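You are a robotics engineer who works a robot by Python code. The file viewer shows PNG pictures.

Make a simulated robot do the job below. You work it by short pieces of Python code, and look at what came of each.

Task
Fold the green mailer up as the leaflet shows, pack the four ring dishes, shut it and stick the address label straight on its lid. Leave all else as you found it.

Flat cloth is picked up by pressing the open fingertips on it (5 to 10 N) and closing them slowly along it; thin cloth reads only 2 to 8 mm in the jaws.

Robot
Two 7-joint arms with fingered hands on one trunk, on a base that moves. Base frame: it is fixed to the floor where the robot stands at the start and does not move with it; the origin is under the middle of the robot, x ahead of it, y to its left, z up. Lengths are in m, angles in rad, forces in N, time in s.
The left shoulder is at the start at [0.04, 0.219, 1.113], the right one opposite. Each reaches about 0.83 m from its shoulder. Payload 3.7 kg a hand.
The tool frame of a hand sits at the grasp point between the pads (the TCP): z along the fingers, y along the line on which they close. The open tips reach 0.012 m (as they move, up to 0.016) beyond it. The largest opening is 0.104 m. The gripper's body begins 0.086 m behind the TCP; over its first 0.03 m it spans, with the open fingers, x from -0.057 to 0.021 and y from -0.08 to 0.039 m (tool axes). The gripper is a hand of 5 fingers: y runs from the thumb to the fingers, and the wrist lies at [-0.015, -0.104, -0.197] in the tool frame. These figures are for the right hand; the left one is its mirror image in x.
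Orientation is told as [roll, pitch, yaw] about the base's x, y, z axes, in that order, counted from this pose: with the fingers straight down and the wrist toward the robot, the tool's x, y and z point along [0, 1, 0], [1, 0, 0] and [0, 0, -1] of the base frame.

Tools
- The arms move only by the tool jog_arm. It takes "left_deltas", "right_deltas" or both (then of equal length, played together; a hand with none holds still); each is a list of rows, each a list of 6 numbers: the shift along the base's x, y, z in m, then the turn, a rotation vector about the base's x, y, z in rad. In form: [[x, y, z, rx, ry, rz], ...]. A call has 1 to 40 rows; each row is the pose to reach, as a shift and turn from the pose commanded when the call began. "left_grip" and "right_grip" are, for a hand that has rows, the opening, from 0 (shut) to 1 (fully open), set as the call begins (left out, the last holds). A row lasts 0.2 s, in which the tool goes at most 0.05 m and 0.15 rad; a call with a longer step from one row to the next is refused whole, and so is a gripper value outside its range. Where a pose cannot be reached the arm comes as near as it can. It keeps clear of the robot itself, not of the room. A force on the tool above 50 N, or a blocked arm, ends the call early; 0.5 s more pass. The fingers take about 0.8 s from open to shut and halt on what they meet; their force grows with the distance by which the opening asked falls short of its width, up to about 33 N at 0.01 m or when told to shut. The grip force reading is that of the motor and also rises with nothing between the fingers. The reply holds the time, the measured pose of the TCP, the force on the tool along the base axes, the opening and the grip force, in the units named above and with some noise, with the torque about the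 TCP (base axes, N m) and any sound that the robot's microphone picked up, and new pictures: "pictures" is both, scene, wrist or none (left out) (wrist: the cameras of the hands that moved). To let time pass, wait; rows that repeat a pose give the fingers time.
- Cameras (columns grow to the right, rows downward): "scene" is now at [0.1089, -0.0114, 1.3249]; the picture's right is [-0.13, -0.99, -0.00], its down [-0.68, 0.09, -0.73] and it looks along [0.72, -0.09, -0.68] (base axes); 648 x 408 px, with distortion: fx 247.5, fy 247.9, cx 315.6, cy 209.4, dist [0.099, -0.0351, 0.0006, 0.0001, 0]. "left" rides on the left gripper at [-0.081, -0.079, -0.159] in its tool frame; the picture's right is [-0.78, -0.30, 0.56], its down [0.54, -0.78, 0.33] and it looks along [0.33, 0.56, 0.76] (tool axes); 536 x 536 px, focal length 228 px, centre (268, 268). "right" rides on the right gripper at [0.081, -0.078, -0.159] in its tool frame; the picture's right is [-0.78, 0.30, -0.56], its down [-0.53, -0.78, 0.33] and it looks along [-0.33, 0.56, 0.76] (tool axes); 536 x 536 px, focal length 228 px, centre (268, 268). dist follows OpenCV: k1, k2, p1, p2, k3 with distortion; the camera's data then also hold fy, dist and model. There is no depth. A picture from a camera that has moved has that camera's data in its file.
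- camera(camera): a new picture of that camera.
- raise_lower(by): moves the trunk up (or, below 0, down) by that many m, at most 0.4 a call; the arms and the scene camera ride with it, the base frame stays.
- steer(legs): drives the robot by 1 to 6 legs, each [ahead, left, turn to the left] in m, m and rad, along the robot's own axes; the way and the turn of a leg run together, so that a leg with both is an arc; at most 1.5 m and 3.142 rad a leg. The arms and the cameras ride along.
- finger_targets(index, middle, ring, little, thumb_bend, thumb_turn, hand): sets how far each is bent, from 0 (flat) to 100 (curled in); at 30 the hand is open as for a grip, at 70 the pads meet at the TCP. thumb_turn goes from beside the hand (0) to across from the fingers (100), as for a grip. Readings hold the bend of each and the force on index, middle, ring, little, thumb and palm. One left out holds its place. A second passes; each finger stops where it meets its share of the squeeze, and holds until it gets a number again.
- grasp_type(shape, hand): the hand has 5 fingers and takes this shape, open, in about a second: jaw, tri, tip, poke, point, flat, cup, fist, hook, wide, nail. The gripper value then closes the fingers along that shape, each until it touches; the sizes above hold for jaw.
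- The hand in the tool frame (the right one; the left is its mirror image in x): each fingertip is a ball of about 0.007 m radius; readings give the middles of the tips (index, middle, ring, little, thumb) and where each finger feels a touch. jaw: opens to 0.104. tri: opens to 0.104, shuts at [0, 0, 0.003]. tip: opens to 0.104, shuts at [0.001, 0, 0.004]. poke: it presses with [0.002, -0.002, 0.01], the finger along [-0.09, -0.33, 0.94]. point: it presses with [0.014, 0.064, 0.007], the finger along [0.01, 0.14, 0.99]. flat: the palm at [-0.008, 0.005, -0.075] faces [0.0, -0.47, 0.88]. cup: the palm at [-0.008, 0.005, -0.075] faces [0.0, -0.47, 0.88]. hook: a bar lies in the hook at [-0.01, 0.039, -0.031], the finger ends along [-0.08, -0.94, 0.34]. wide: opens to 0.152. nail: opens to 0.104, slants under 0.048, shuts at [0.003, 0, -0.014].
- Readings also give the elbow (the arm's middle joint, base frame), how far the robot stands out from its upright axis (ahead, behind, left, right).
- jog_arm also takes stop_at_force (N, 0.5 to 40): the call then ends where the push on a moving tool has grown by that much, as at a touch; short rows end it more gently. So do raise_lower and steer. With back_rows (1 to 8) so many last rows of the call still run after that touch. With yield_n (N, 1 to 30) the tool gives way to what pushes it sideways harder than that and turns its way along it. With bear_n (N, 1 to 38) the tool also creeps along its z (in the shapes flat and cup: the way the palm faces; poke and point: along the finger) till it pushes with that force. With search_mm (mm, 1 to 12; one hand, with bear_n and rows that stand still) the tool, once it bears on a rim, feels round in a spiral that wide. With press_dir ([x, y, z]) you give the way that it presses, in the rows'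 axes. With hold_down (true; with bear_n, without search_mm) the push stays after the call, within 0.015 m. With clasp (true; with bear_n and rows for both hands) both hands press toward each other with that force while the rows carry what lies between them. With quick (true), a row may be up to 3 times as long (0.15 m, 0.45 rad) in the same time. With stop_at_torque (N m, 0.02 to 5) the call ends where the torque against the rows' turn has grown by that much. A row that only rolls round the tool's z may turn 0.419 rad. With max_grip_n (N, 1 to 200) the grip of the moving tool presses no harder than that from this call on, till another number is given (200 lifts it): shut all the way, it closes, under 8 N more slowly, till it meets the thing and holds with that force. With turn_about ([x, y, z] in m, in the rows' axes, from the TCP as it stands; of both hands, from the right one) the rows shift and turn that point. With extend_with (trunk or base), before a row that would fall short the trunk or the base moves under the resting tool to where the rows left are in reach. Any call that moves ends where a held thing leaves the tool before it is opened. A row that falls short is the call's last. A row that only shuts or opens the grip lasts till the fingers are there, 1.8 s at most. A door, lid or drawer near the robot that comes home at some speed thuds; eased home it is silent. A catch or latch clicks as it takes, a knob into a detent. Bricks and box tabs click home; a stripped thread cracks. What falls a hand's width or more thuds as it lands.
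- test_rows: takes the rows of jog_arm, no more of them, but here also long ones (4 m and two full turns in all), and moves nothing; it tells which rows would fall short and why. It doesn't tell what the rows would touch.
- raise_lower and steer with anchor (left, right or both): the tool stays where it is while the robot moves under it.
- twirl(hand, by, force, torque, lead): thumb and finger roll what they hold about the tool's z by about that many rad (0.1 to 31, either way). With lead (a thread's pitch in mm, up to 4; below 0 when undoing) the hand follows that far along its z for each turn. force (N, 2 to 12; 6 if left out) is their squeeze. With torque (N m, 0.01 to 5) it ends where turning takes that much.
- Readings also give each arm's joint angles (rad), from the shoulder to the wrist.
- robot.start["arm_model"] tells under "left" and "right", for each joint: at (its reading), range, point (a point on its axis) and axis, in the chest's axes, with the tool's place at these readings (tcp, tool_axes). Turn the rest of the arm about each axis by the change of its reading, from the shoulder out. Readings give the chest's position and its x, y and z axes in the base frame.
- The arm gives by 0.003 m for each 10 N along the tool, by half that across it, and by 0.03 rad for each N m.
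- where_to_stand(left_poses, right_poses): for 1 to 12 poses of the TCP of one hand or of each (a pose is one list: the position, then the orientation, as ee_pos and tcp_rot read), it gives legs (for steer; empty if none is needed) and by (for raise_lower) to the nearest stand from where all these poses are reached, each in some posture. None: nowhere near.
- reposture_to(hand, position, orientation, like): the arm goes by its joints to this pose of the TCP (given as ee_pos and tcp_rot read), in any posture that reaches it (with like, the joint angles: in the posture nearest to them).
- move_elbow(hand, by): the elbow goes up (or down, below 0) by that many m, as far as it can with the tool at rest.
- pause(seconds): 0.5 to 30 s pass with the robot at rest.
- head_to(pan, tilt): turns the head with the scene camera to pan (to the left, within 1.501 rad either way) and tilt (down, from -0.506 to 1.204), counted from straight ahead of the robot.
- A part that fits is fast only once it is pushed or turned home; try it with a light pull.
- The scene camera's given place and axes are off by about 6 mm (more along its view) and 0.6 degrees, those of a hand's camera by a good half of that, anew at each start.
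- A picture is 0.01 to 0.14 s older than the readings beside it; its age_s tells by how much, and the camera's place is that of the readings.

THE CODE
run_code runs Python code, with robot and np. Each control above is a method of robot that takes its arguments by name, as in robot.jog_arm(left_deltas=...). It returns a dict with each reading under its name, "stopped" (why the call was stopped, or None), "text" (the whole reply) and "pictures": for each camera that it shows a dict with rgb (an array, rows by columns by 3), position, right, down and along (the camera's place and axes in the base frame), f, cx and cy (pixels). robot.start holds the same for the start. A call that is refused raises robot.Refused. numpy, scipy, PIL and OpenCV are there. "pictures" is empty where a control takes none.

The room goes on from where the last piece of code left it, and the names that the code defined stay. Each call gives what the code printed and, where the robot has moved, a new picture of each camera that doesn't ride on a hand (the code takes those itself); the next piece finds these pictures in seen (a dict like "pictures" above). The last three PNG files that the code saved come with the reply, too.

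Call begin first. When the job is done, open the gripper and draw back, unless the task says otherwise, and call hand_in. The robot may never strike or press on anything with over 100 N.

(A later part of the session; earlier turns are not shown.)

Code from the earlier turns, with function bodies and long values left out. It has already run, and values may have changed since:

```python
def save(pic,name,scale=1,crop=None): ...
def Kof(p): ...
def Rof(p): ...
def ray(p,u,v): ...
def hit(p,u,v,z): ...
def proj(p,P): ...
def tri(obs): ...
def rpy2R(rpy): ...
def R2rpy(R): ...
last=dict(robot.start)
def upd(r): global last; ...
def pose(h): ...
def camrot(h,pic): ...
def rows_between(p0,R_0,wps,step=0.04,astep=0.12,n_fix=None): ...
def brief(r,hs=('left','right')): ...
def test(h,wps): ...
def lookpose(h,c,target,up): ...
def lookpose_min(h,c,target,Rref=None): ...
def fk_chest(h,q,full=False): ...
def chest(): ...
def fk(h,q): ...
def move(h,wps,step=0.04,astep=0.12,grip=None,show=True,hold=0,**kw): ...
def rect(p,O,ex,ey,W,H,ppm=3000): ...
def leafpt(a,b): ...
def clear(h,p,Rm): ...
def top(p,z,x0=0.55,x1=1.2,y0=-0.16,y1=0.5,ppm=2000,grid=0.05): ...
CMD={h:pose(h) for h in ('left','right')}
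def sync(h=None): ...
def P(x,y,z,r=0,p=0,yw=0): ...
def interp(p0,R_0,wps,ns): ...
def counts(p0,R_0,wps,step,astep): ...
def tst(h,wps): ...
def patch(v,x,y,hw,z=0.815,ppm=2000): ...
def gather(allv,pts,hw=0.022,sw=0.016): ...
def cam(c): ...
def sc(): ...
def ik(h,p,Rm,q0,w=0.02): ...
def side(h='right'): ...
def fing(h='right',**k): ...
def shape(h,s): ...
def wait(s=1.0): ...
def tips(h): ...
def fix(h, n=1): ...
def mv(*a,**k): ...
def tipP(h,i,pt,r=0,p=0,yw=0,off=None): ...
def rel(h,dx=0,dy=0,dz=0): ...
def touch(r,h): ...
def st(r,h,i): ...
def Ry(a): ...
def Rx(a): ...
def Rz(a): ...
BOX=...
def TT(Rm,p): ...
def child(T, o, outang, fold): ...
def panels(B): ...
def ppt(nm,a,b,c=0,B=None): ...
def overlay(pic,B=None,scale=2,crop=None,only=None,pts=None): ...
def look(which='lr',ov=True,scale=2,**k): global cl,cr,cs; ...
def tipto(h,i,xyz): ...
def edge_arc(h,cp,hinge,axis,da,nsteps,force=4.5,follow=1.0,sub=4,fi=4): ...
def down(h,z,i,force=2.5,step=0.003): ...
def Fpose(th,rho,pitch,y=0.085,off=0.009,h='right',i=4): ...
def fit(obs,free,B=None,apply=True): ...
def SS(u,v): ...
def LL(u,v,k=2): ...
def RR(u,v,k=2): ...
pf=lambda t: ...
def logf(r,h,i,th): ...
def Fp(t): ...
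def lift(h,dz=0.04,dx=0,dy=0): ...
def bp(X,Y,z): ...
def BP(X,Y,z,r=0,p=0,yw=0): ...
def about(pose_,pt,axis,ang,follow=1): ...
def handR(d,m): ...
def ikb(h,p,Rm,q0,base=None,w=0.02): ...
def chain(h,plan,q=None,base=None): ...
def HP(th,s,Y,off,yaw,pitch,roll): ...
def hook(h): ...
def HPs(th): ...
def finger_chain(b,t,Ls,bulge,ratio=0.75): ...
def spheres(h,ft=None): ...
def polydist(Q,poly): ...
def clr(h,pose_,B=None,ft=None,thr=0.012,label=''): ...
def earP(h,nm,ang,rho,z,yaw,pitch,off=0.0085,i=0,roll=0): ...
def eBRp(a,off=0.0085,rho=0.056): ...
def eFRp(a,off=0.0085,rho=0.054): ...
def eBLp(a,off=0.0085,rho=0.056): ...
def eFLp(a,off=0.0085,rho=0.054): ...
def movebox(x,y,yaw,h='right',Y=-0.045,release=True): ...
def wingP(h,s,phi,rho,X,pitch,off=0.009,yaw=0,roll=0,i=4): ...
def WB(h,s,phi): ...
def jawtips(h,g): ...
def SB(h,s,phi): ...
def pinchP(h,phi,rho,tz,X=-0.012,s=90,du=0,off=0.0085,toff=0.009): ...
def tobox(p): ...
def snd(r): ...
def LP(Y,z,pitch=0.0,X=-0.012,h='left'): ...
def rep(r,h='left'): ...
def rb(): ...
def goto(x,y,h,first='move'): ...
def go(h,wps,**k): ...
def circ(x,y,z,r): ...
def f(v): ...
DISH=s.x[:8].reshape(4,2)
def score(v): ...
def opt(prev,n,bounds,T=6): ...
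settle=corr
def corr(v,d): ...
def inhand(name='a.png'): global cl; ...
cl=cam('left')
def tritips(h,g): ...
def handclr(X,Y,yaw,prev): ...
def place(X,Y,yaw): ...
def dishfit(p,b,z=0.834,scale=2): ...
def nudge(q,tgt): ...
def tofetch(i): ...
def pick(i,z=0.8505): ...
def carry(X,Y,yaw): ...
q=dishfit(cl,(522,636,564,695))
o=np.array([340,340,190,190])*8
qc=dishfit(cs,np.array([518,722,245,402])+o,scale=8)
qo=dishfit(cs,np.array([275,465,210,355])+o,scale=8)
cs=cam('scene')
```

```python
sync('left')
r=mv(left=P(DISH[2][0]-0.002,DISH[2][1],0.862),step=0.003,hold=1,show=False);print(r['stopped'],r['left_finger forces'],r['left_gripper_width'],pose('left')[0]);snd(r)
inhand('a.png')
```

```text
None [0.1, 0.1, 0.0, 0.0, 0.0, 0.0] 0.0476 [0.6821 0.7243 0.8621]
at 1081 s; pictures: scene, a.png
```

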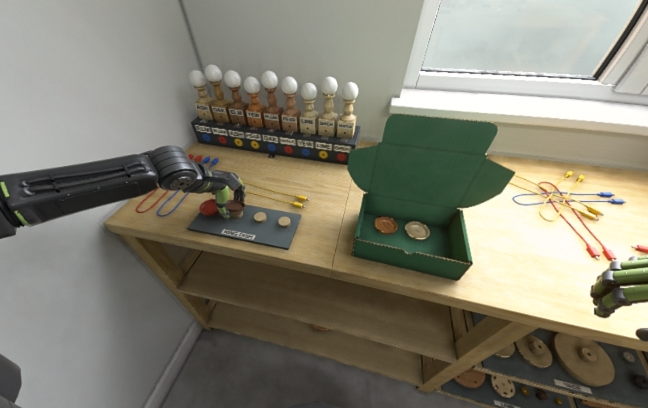

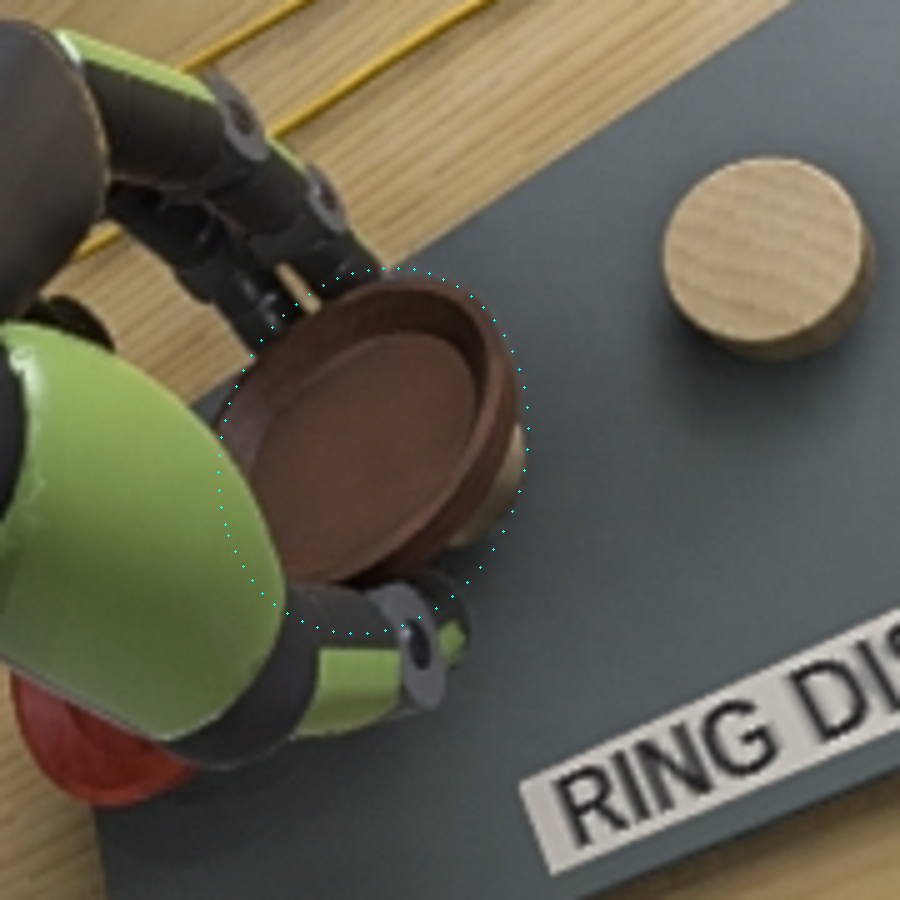

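```python
r=mv(left=P(DISH[2][0],DISH[2][1],0.843),step=0.002,hold=1,show=False,stop_at_force=2);print(r['stopped'],r['left_finger forces'],pose('left')[0])
for g in (0.52,0.6,0.7,0.78):
    r=mv(left=CMD['left'],lg=g,hold=3,show=False);print(g,r['left_gripper_width'],r['left_finger forces']);snd(r)
r=mv(left=P(DISH[2][0],DISH[2][1],0.875),step=0.005,hold=1,show=False)
look('l',ov=False)
```

```text
None [0.0, 0.1, 0.0, 0.1, 0.0, 0.0] [0.6862 0.7248 0.8428]
0.52 0.0527 [0.0, 0.0, 0.0, 0.1, 0.0, 0.1]
0.6 0.0617 [0.0, 0.0, 0.1, 0.1, 0.0, 0.0]
0.7 0.0718 [0.0, 0.1, 0.0, 0.0, 0.0, 0.0]
0.78 0.0806 [0.0, 0.1, 0.0, 0.0, 0.1, 0.1]
at 1090 s; pictures: scene, l1.png
```

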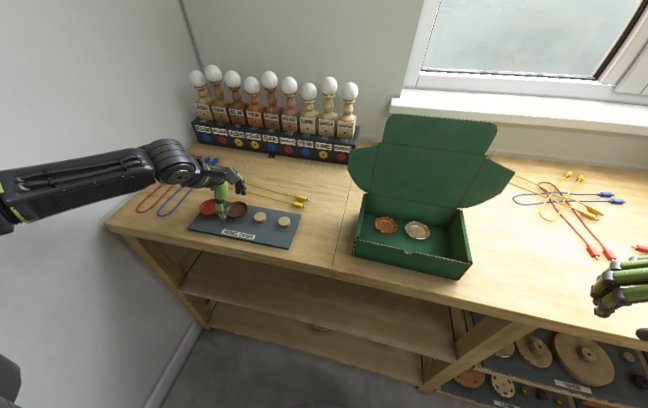

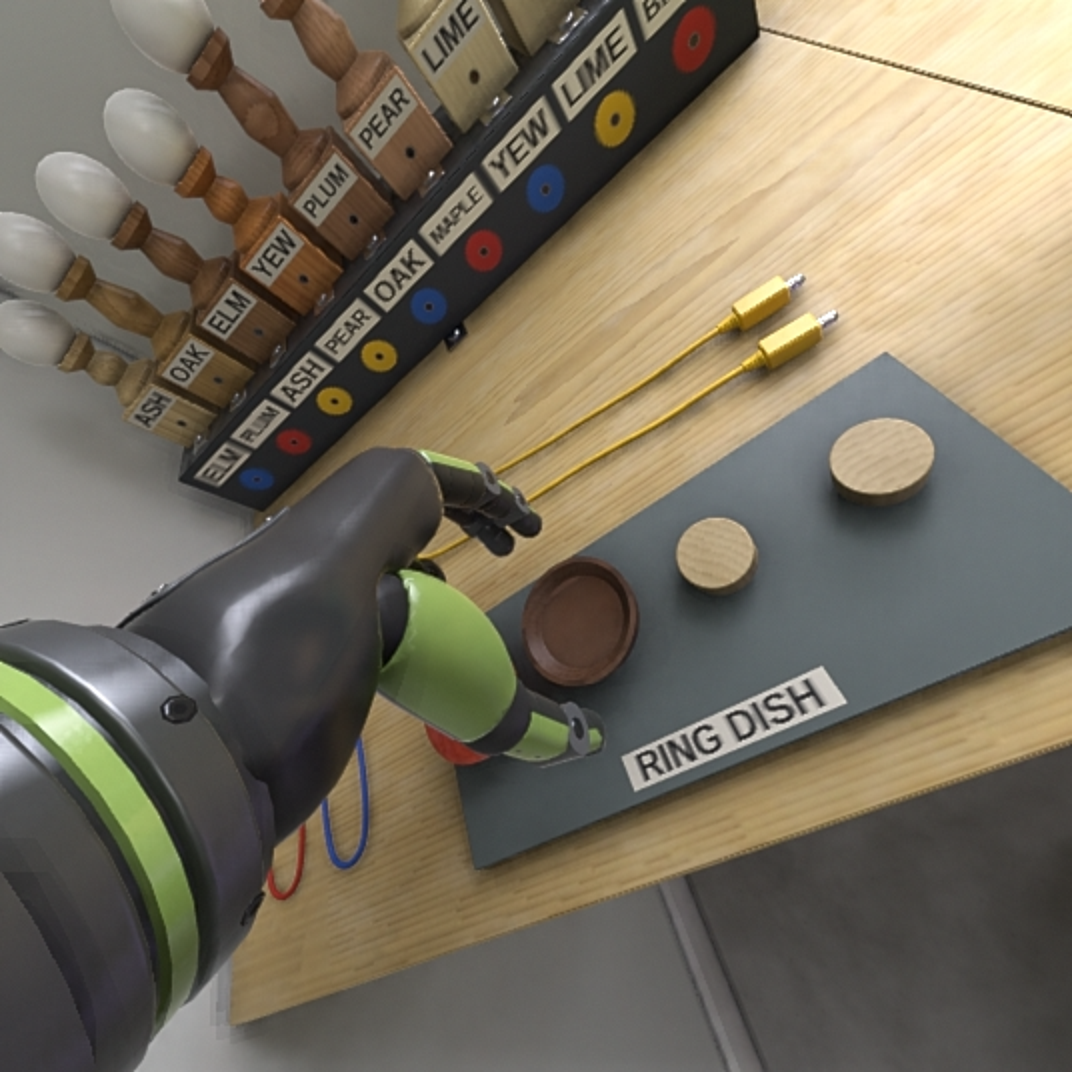

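```python
q=dishfit(cl,(522,640,556,688),z=0.8495);DISH[2]=bp(q[0],q[1],0)[:2];print(DISH[2])
def settle2(h,tgt,n=3,tol=0.0009):
    for k in range(n):
        r=wait(0.5);p,Rm=pose(h);e=tgt[0]-p
        if np.linalg.norm(e)<tol: break
        CMD[h]=(tgt[0]-0.75*e,tgt[1]);mv(**{h:tgt},hold=1,show=False)
    return np.round(tgt[0]-pose(h)[0],4)
def pick(i,z=0.852,F=3.5):
    g=P(DISH[i][0],DISH[i][1],z)
    r=mv(left=g,step=0.006,hold=1,show=False,stop_at_force=4)
    if r['stopped']: print(r['stopped']);return False
    print('err',settle2('left',g))
    r=mv(left=g,lg=0.42,max_grip_n=F,hold=7,show=False);print(r['left_gripper_width'],r['left_finger forces'],r['left_touch'])
    r=mv(left=P(DISH[i][0],DISH[i][1],0.859),step=0.003,hold=3,show=False);print(r['left_gripper_width'],r['left_finger forces'],r['stopped'])
    for k in range(2):
        r=wait(2);print(r['left_gripper_width'],r['left_finger forces'],r['left_touch'])
    return r['left_gripper_width']>0.05
pick(2);inhand()
```

```text
[-0.0209  0.4485  0.8495] 0.0308 [ 0.2 -0.2 -0.2  0.2]
[0.6863 0.7206]
err [-0.0013  0.0004 -0.0014]
0.0542 [1.2, 1.8, 0.0, 0.1, 3.0, 0.0] [[-0.0079, 0.0285, 0.0037], [0.0072, 0.0282, 0.0021], None, None, [-0.0012, -0.0286, 0.0015]]
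0.054 [1.2, 1.9, 0.1, 0.0, 3.0, 0.0] None
0.0534 [2.0, 1.7, 0.0, 0.0, 3.5, 0.0] [[-0.0074, 0.0287, 0.0033], [0.0066, 0.0282, 0.0035], None, None, [-0.0014, -0.0297, 0.0015]]
0.0535 [1.8, 1.4, 0.0, 0.0, 3.2, 0.0] [[-0.0079, 0.028, 0.0032], [0.007, 0.028, 0.0037], None, None, [0.0001, -0.0292, 0.0027]]
at 1102 s; pictures: scene, a.png
```

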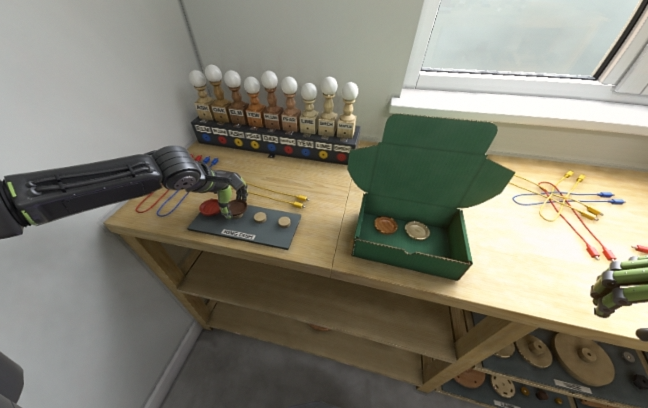

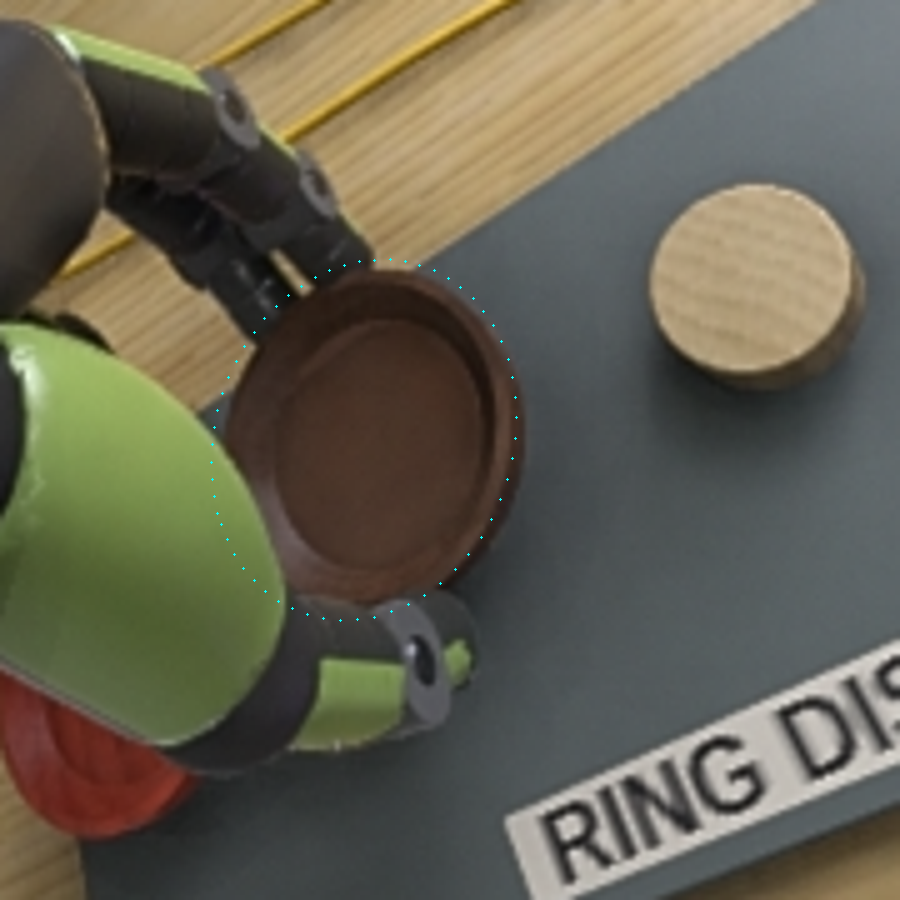

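```python
def carry(X,Y,yaw):
    p=CMD['left'][0]
    for way in ([P(p[0],p[1],0.872),P(0.68,0.55,0.875),P(0.675,0.49,0.905,0,0,-0.25)],[P(0.67,0.44,0.925,0,0,-0.55),BP(min(X,-0.003),Y,0.925,0,0,yaw)]):
        r=go('left',way,step=0.014,astep=0.06,show=False);print(r['left_finger forces'],r['left_gripper_width'],r['stopped']);snd(r)
        if r['left_gripper_width']<0.05 or r['stopped']: return False
    return True
for ps in (P(0.675,0.49,0.905,0,0,-0.25),P(0.67,0.44,0.925,0,0,-0.55),P(0.672,0.39,0.925,0,0,-0.8)): clr('left',ps,thr=0.025)
if carry(-0.03,0.043,-1.18): place(-0.03,0.043,-1.18)
look('l',ov=False)
```

```text
[]
 []
 ['sL-mid3 23', 'aL-mid3 19', 'bL-mid3 19']
[1.3, 1.6, 0.0, 0.0, 2.8, 0.0] 0.0543 None
[1.4, 1.6, 0.1, 0.1, 2.9, 0.1] 0.0543 None
err [ 0.0004 -0.0012  0.0016]
stopped in row 9 (left hand): the force on the tool changed by as much as was asked; the commanded pose now lies on the row's line, as far along as the tool got [-0.0307  0.0434  0.8359] [[-0.009, 0.031, 0.0057], [0.008, 0.0291, 0.0046], None, None, [-0.0015, -0.0293, 0.0018]] [0.5, -0.3, 0.5]
0.0722 [0.0, 0.1, 0.1, 0.1, 0.0, 0.0]
at 1120 s; pictures: scene, l1.png
```

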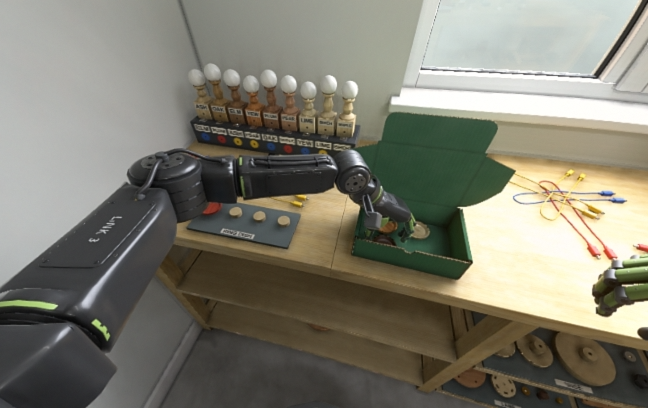

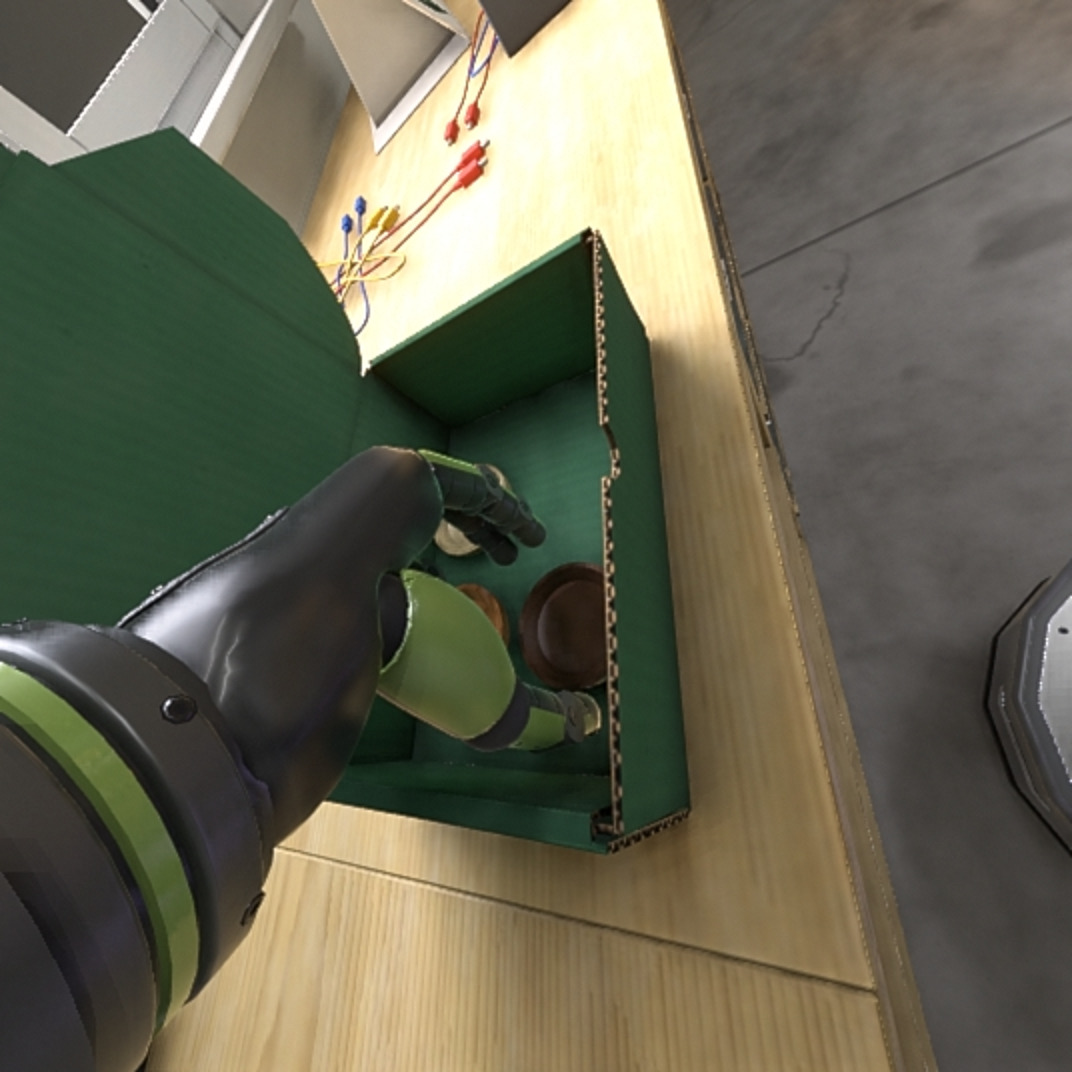

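```python
qb=dishfit(cl,(519,637,561,690))
def tofetch(i):
    r=mv(left=rel('left',0,0,0.95-CMD['left'][0][2]),step=0.015,show=False)
    go('left',[P(0.66,0.42,0.955,0,0,-0.6),P(0.675,DISH[i][1]-0.03,0.93),P(DISH[i][0],DISH[i][1],0.878)],lg=0.78,step=0.025,astep=0.1,hold=1,show=False);print(settle('left'))
tofetch(3)
print(last['left_elbow'])
look('l',ov=False)
```

```text
[-0.0297  0.0435  0.834 ] 0.0305 [ 0.7 -0.6 -0.6  0.6]
[-0.0008 -0.0002 -0.0008]
[0.2955, 0.8959, 1.1128]
at 1128 s; pictures: scene, l1.png
```

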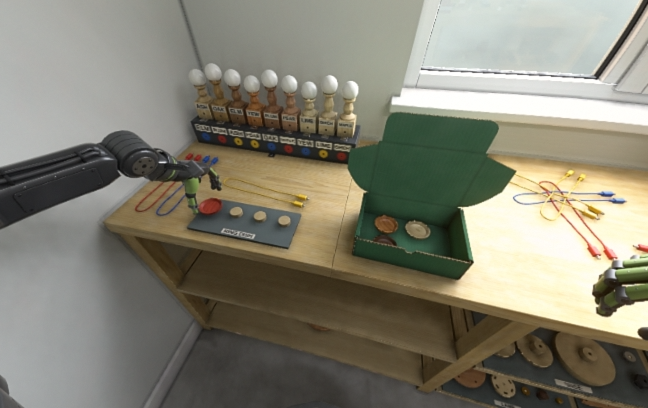

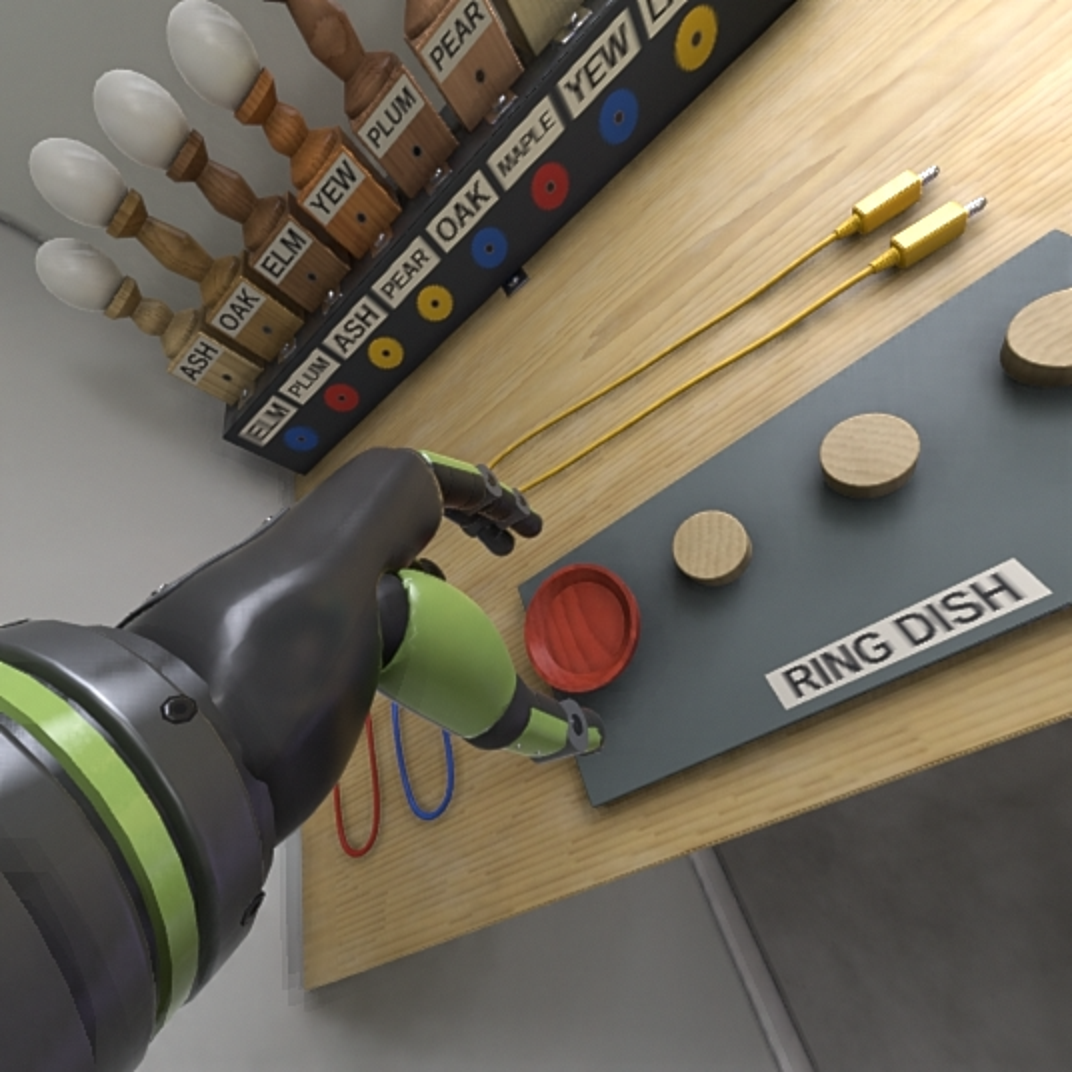

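```python
q=dishfit(cl,(525,641,563,693),z=0.8495);print(DISH[3]);DISH[3]=bp(q[0],q[1],0)[:2];print(DISH[3])
pick(3,z=0.8525);inhand()
print(handclr(-0.03,-0.041,-1.13,[qc,qo,qb]))
```

```text
[-0.0295  0.5185  0.8495] 0.0305 [ 0.2 -0.2 -0.2  0.2]
[0.6785 0.7944]
[0.6781 0.7907]
err [-0.0005 -0.0005 -0.0005]
0.0524 [1.2, 2.1, 0.0, 0.1, 3.3, 0.0] [[-0.0079, 0.0258, 0.0039], [0.0076, 0.0268, 0.003], None, None, [0.0004, -0.0323, 0.0023]]
0.0524 [1.2, 2.1, 0.0, 0.0, 3.3, 0.0] None
0.0524 [1.2, 2.1, 0.0, 0.0, 3.4, 0.1] [[-0.0074, 0.0257, 0.0027], [0.0077, 0.0264, 0.0031], None, None, [0.001, -0.0321, 0.0024]]
0.0524 [1.3, 2.1, 0.1, 0.1, 3.4, 0.0] [[-0.0085, 0.026, 0.0027], [0.007, 0.0261, 0.0021], None, None, [0.0011, -0.0321, 0.0021]]
0.009701064155703914
at 1140 s; pictures: scene, a.png
```

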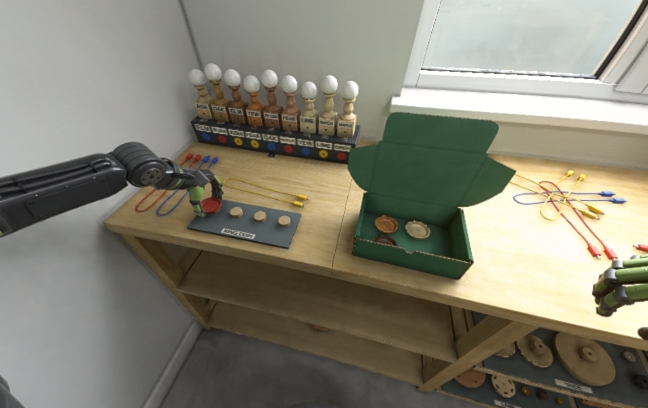

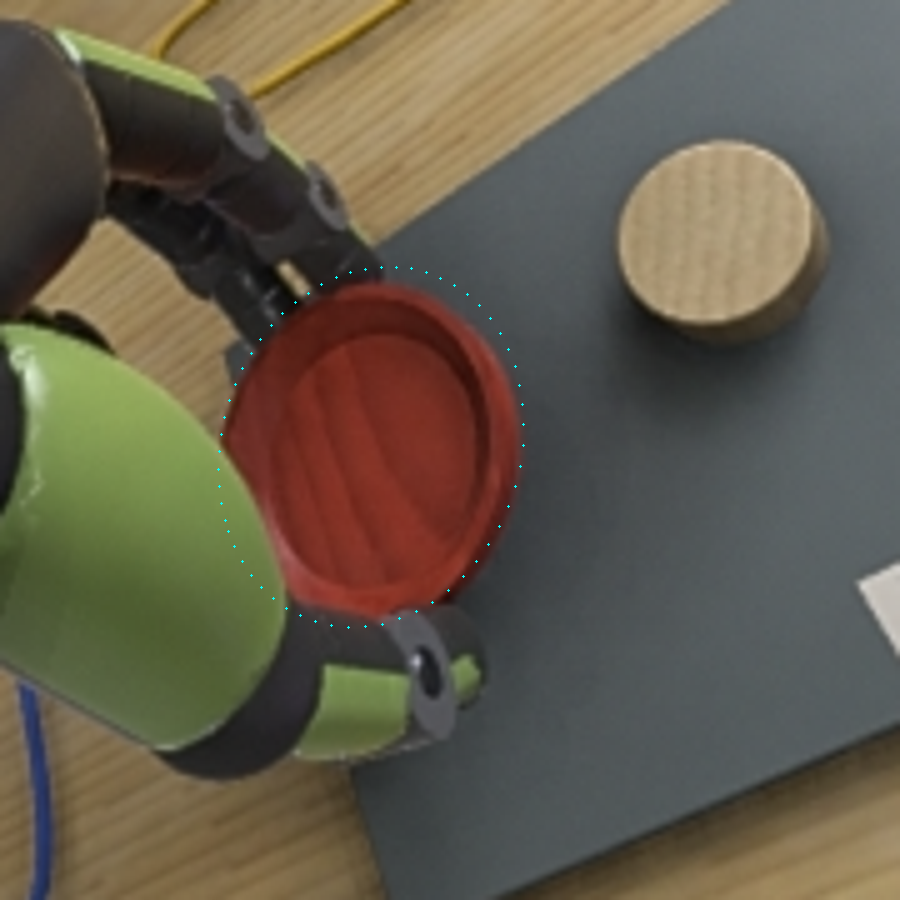

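```python
if carry(-0.03,-0.041,-1.13): place(-0.03,-0.041,-1.13)
r=mv(left=rel('left',0,0,0.09),step=0.015,show=False,max_grip_n=200)
r=go('left',BP(0.0,0.10,0.96,0,0,-0.4),step=0.02,hold=2,show=False)
look('ls',ov=False)
```

```text
[1.1, 2.0, 0.0, 0.0, 3.3, 0.0] 0.0522 None
[1.2, 2.1, 0.0, 0.1, 3.2, 0.0] 0.0522 None
err [-0.0004 -0.0002  0.0003]
stopped in row 10 (left hand): the force on the tool changed by as much as was asked; the commanded pose now lies on the row's line, as far along as the tool got [-0.031  -0.0412  0.8346] [[-0.0078, 0.0255, 0.0026], [0.0094, 0.0276, 0.0073], None, None, [0.0005, -0.032, 0.0025]] [0.5, 0.4, 1.2]
0.0695 [0.1, 0.0, 0.0, 0.1, 0.0, 0.0]
at 1164 s; pictures: scene, l1.png, s1.png
```

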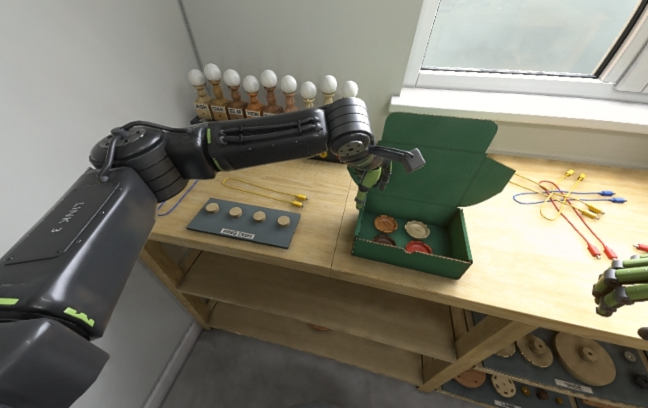

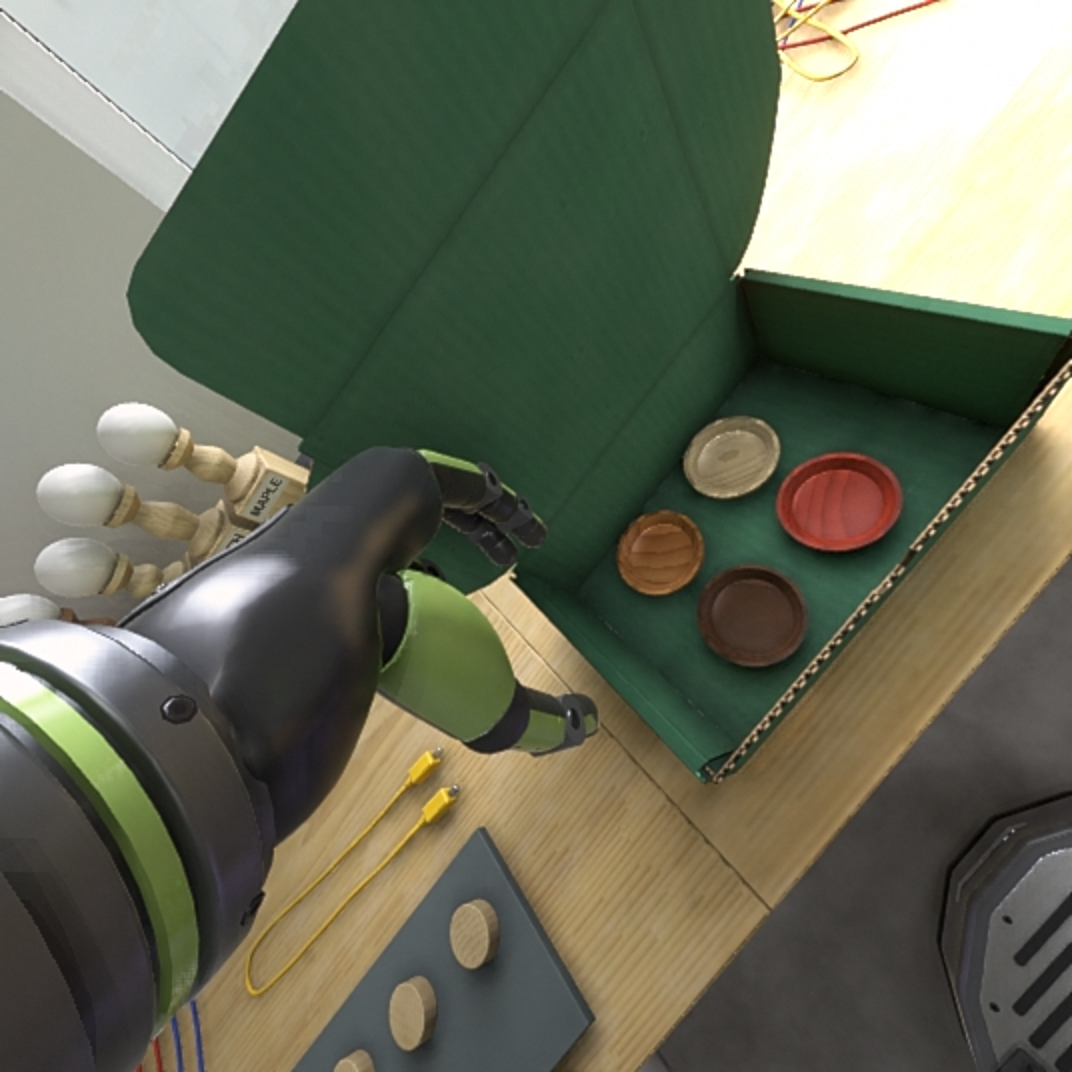

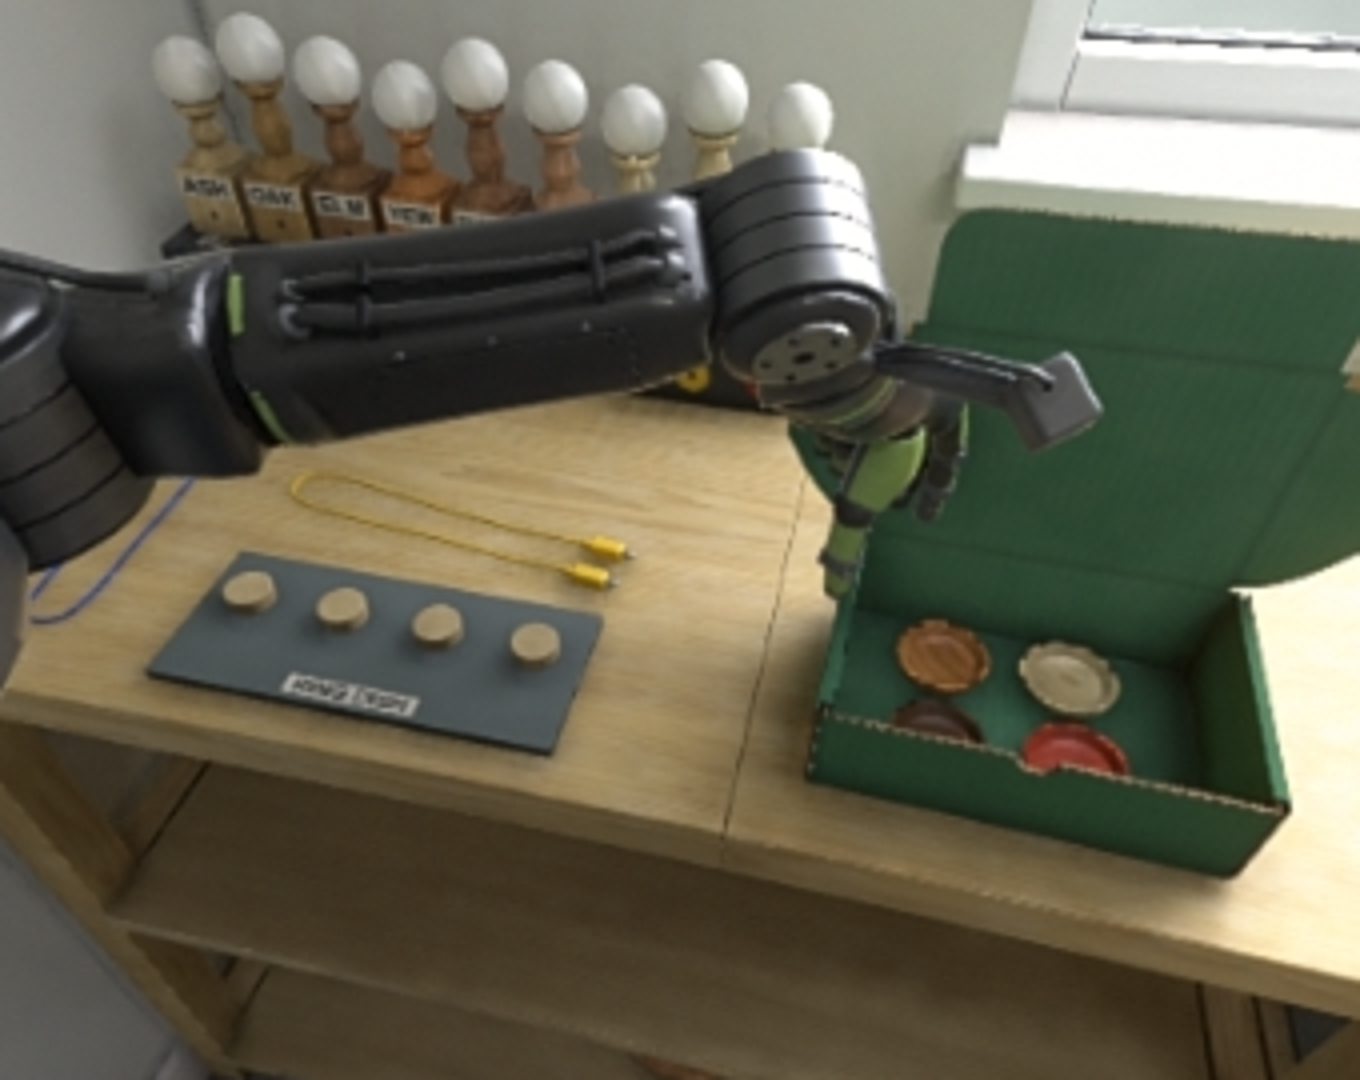

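```python
go('left',[P(0.62,0.45,0.98,0,0,-0.4),P(0.62,0.68,1.02,-0.5,0,0)],step=0.03,show=False)
shape('left','jaw')
goto(0.22,0.272,0.0)
r=upd(robot.head_to(pan=0.0,tilt=0.75))
look('s')
for roll in (-1.57,-1.3,-1.05):
  for Y in (0.08,0.09):
    ps=BP(0.080,Y,1.012,roll,0,0)
    B=dict(BOX);B['tuck']=102
    clr('left',ps,B,ft=jawtips('left',0.0),thr=0.008,label=str((roll,Y)))
```

```text
left jaw [[-0.0064, 0.0576, 0.0024], [0.0109, 0.0594, 0.0037], [0.0272, 0.0502, 0.0015], [0.0429, 0.0477, -0.0144], [0.0002, -0.0588, 0.0014]] [30.0, 30.0, 37.0, 41.0, 34.0, 98.0]
[ 0.2181  0.2788 -0.005 ] None
(-1.57, 0.08) ['lid-idx3 -2', 'lid-mid3 -2', 'lid-lit3 -1', 'dL-palm -10', 'dL-lit2 0', 'dL-lit3 0']
(-1.57, 0.09) ['lid-idx3 -2', 'lid-mid3 -2', 'lid-lit3 -1', 'dL-palm -1', 'dL-lit3 -1', 'dL-lit2 0']
(-1.3, 0.08) ['lid-idx3 -2', 'lid-mid3 -2', 'lid-lit3 -1', 'dL-palm -5', 'dL-lit3 -1', 'dL-lit2 -0', 'tuck-th2 7']
(-1.3, 0.09) ['lid-idx3 -2', 'lid-mid3 -2', 'lid-ring3 -0', 'dL-lit3 -1', 'dL-lit2 -0', 'dL-lit1 2']
(-1.05, 0.08) ['lid-idx3 -2', 'lid-mid3 -2', 'lid-ring3 -0', 'dL-lit3 -1', 'dL-lit2 -0', 'dL-palm 1', 'tuck-th2 -1', 'tuck-th3 6']
(-1.05, 0.09) ['lid-idx3 -2', 'lid-mid3 -2', 'lid-ring3 -0', 'dL-lit3 -1', 'dL-lit2 -0', 'dL-ring3 0', 'tuck-th2 5', 'tuck-th3 7']
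at 1172 s; pictures: scene, s1.png
```

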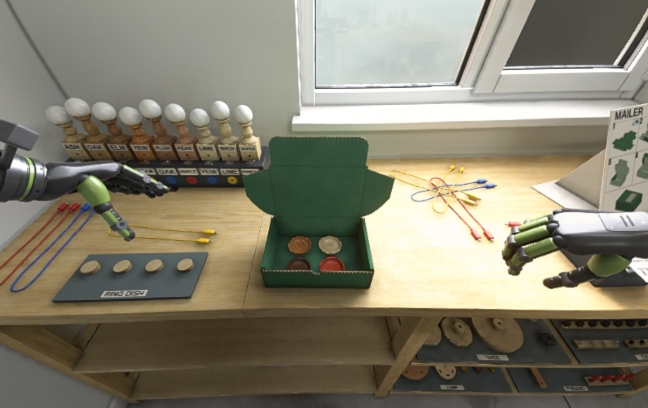

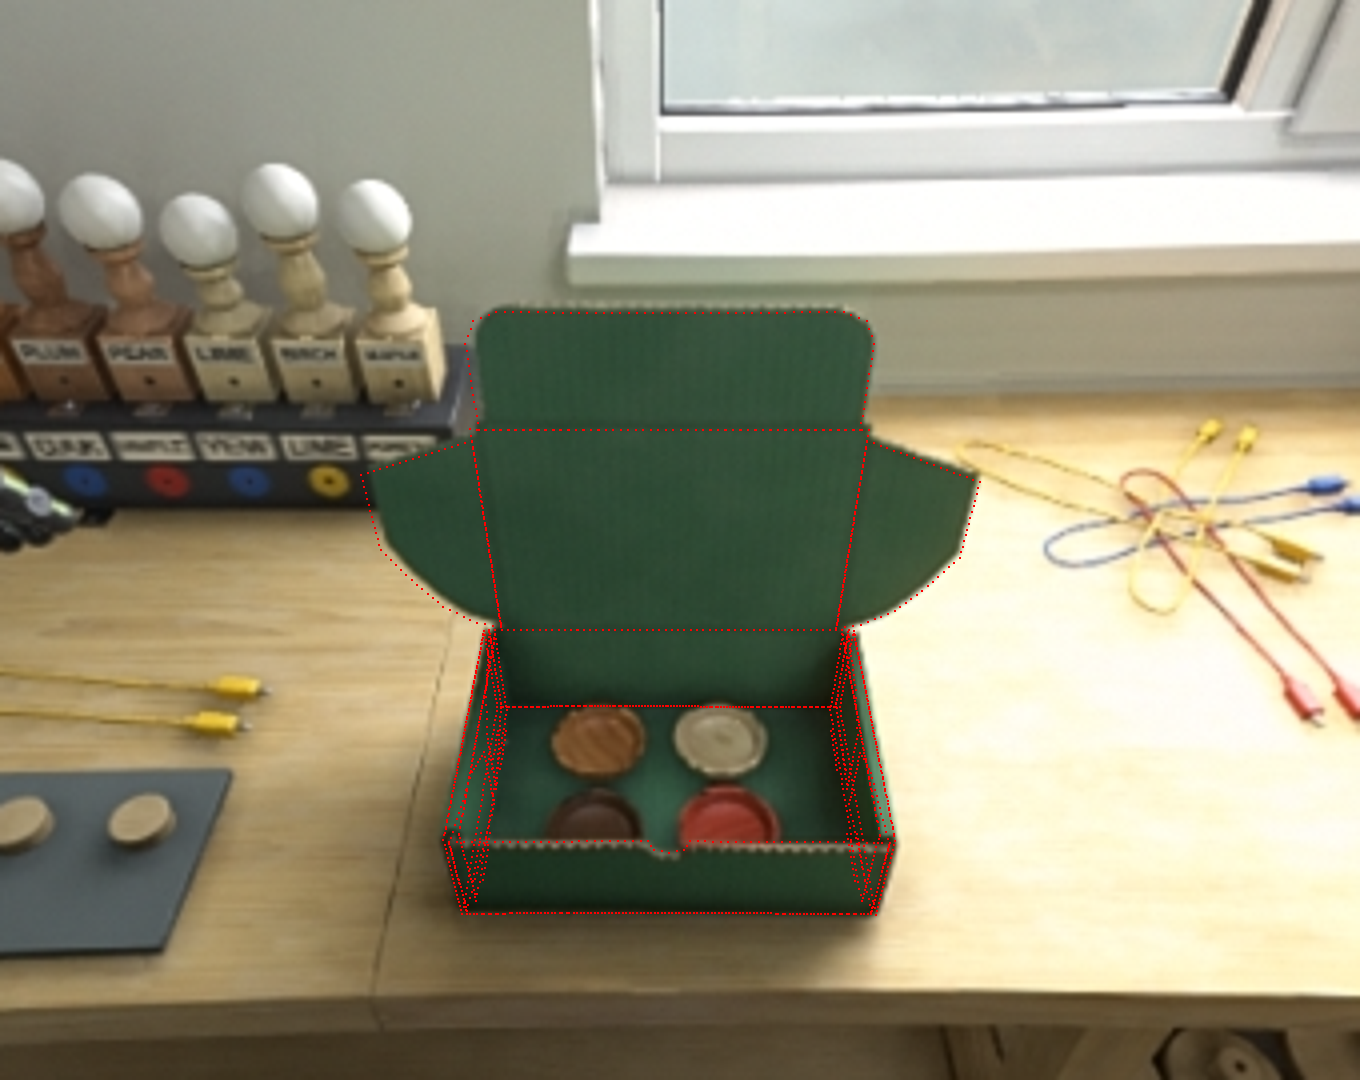

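```python
BOX['lid']=-0.8
Lg=BP(0.083,0.089,1.010,-1.25,0,0)
Lpre=(Lg[0]-Lg[1][:,2]*0.115,Lg[1])
tst('left',[Lpre,Lg])
go('left',Lpre,lg=0.4,step=0.02,astep=0.08,hold=2);print(settle('left'),last['left_joint angles'],last['left_elbow'])
def tuckP(ang,a=0.052,Y=0.062,off=0.0088,pitch=0.0,B=None):
    B=dict(B or BOX);B['tuck']=ang
    c=ppt('tuck',a,Y,-off,B);Rm=Rz(BOX['yaw'])@rpy2R([0,pitch,0])
    return (c-Rm@np.array(jawtips('right',1.0)[1]),Rm)
print(tobox(ppt('tuck',0.05,0.06,-0.01,BOX)))
print(last['right_joint angles'])
tp=[tuckP(a) for a in (0,25,50,75,100)]
tst('right',[P(0.60,0.05,1.08,0,0,0.6),(tp[0][0]+np.array([0.015,0,0.05]),tp[0][1])]+tp)
look('ls')
```

```text
every row is in reach
t=1177.4 stopped=None
 left p=[0.7893 0.4703 1.0459] rpy=[-1.25   0.    -0.008] F=[-0.2  0.  -0.3] w=0.0429
[-0.0006 -0.0005  0.0006] [1.072, 1.066, -0.997, 1.578, 2.232, -0.609, 0.445] [0.4107, 0.7669, 1.0596]
[0.0969 0.06   1.0939]
[1.239, 1.747, -1.15, 2.016, -0.777, 1.122, 2.114]
right hand would fall short: row 5, 6, 7, 8, 9, 10, 11, 12, 13, 14, 15, 16, 17 (row 5: joint 2, 7 at its end (1 is at the shoulder); short by 0.023 m and 0.052 rad; another posture of the arm reaches the last pose; with extend_with the robot looks for a place from which the rows are in reach)
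at 1178 s; pictures: scene, l1.png, s1.png
```

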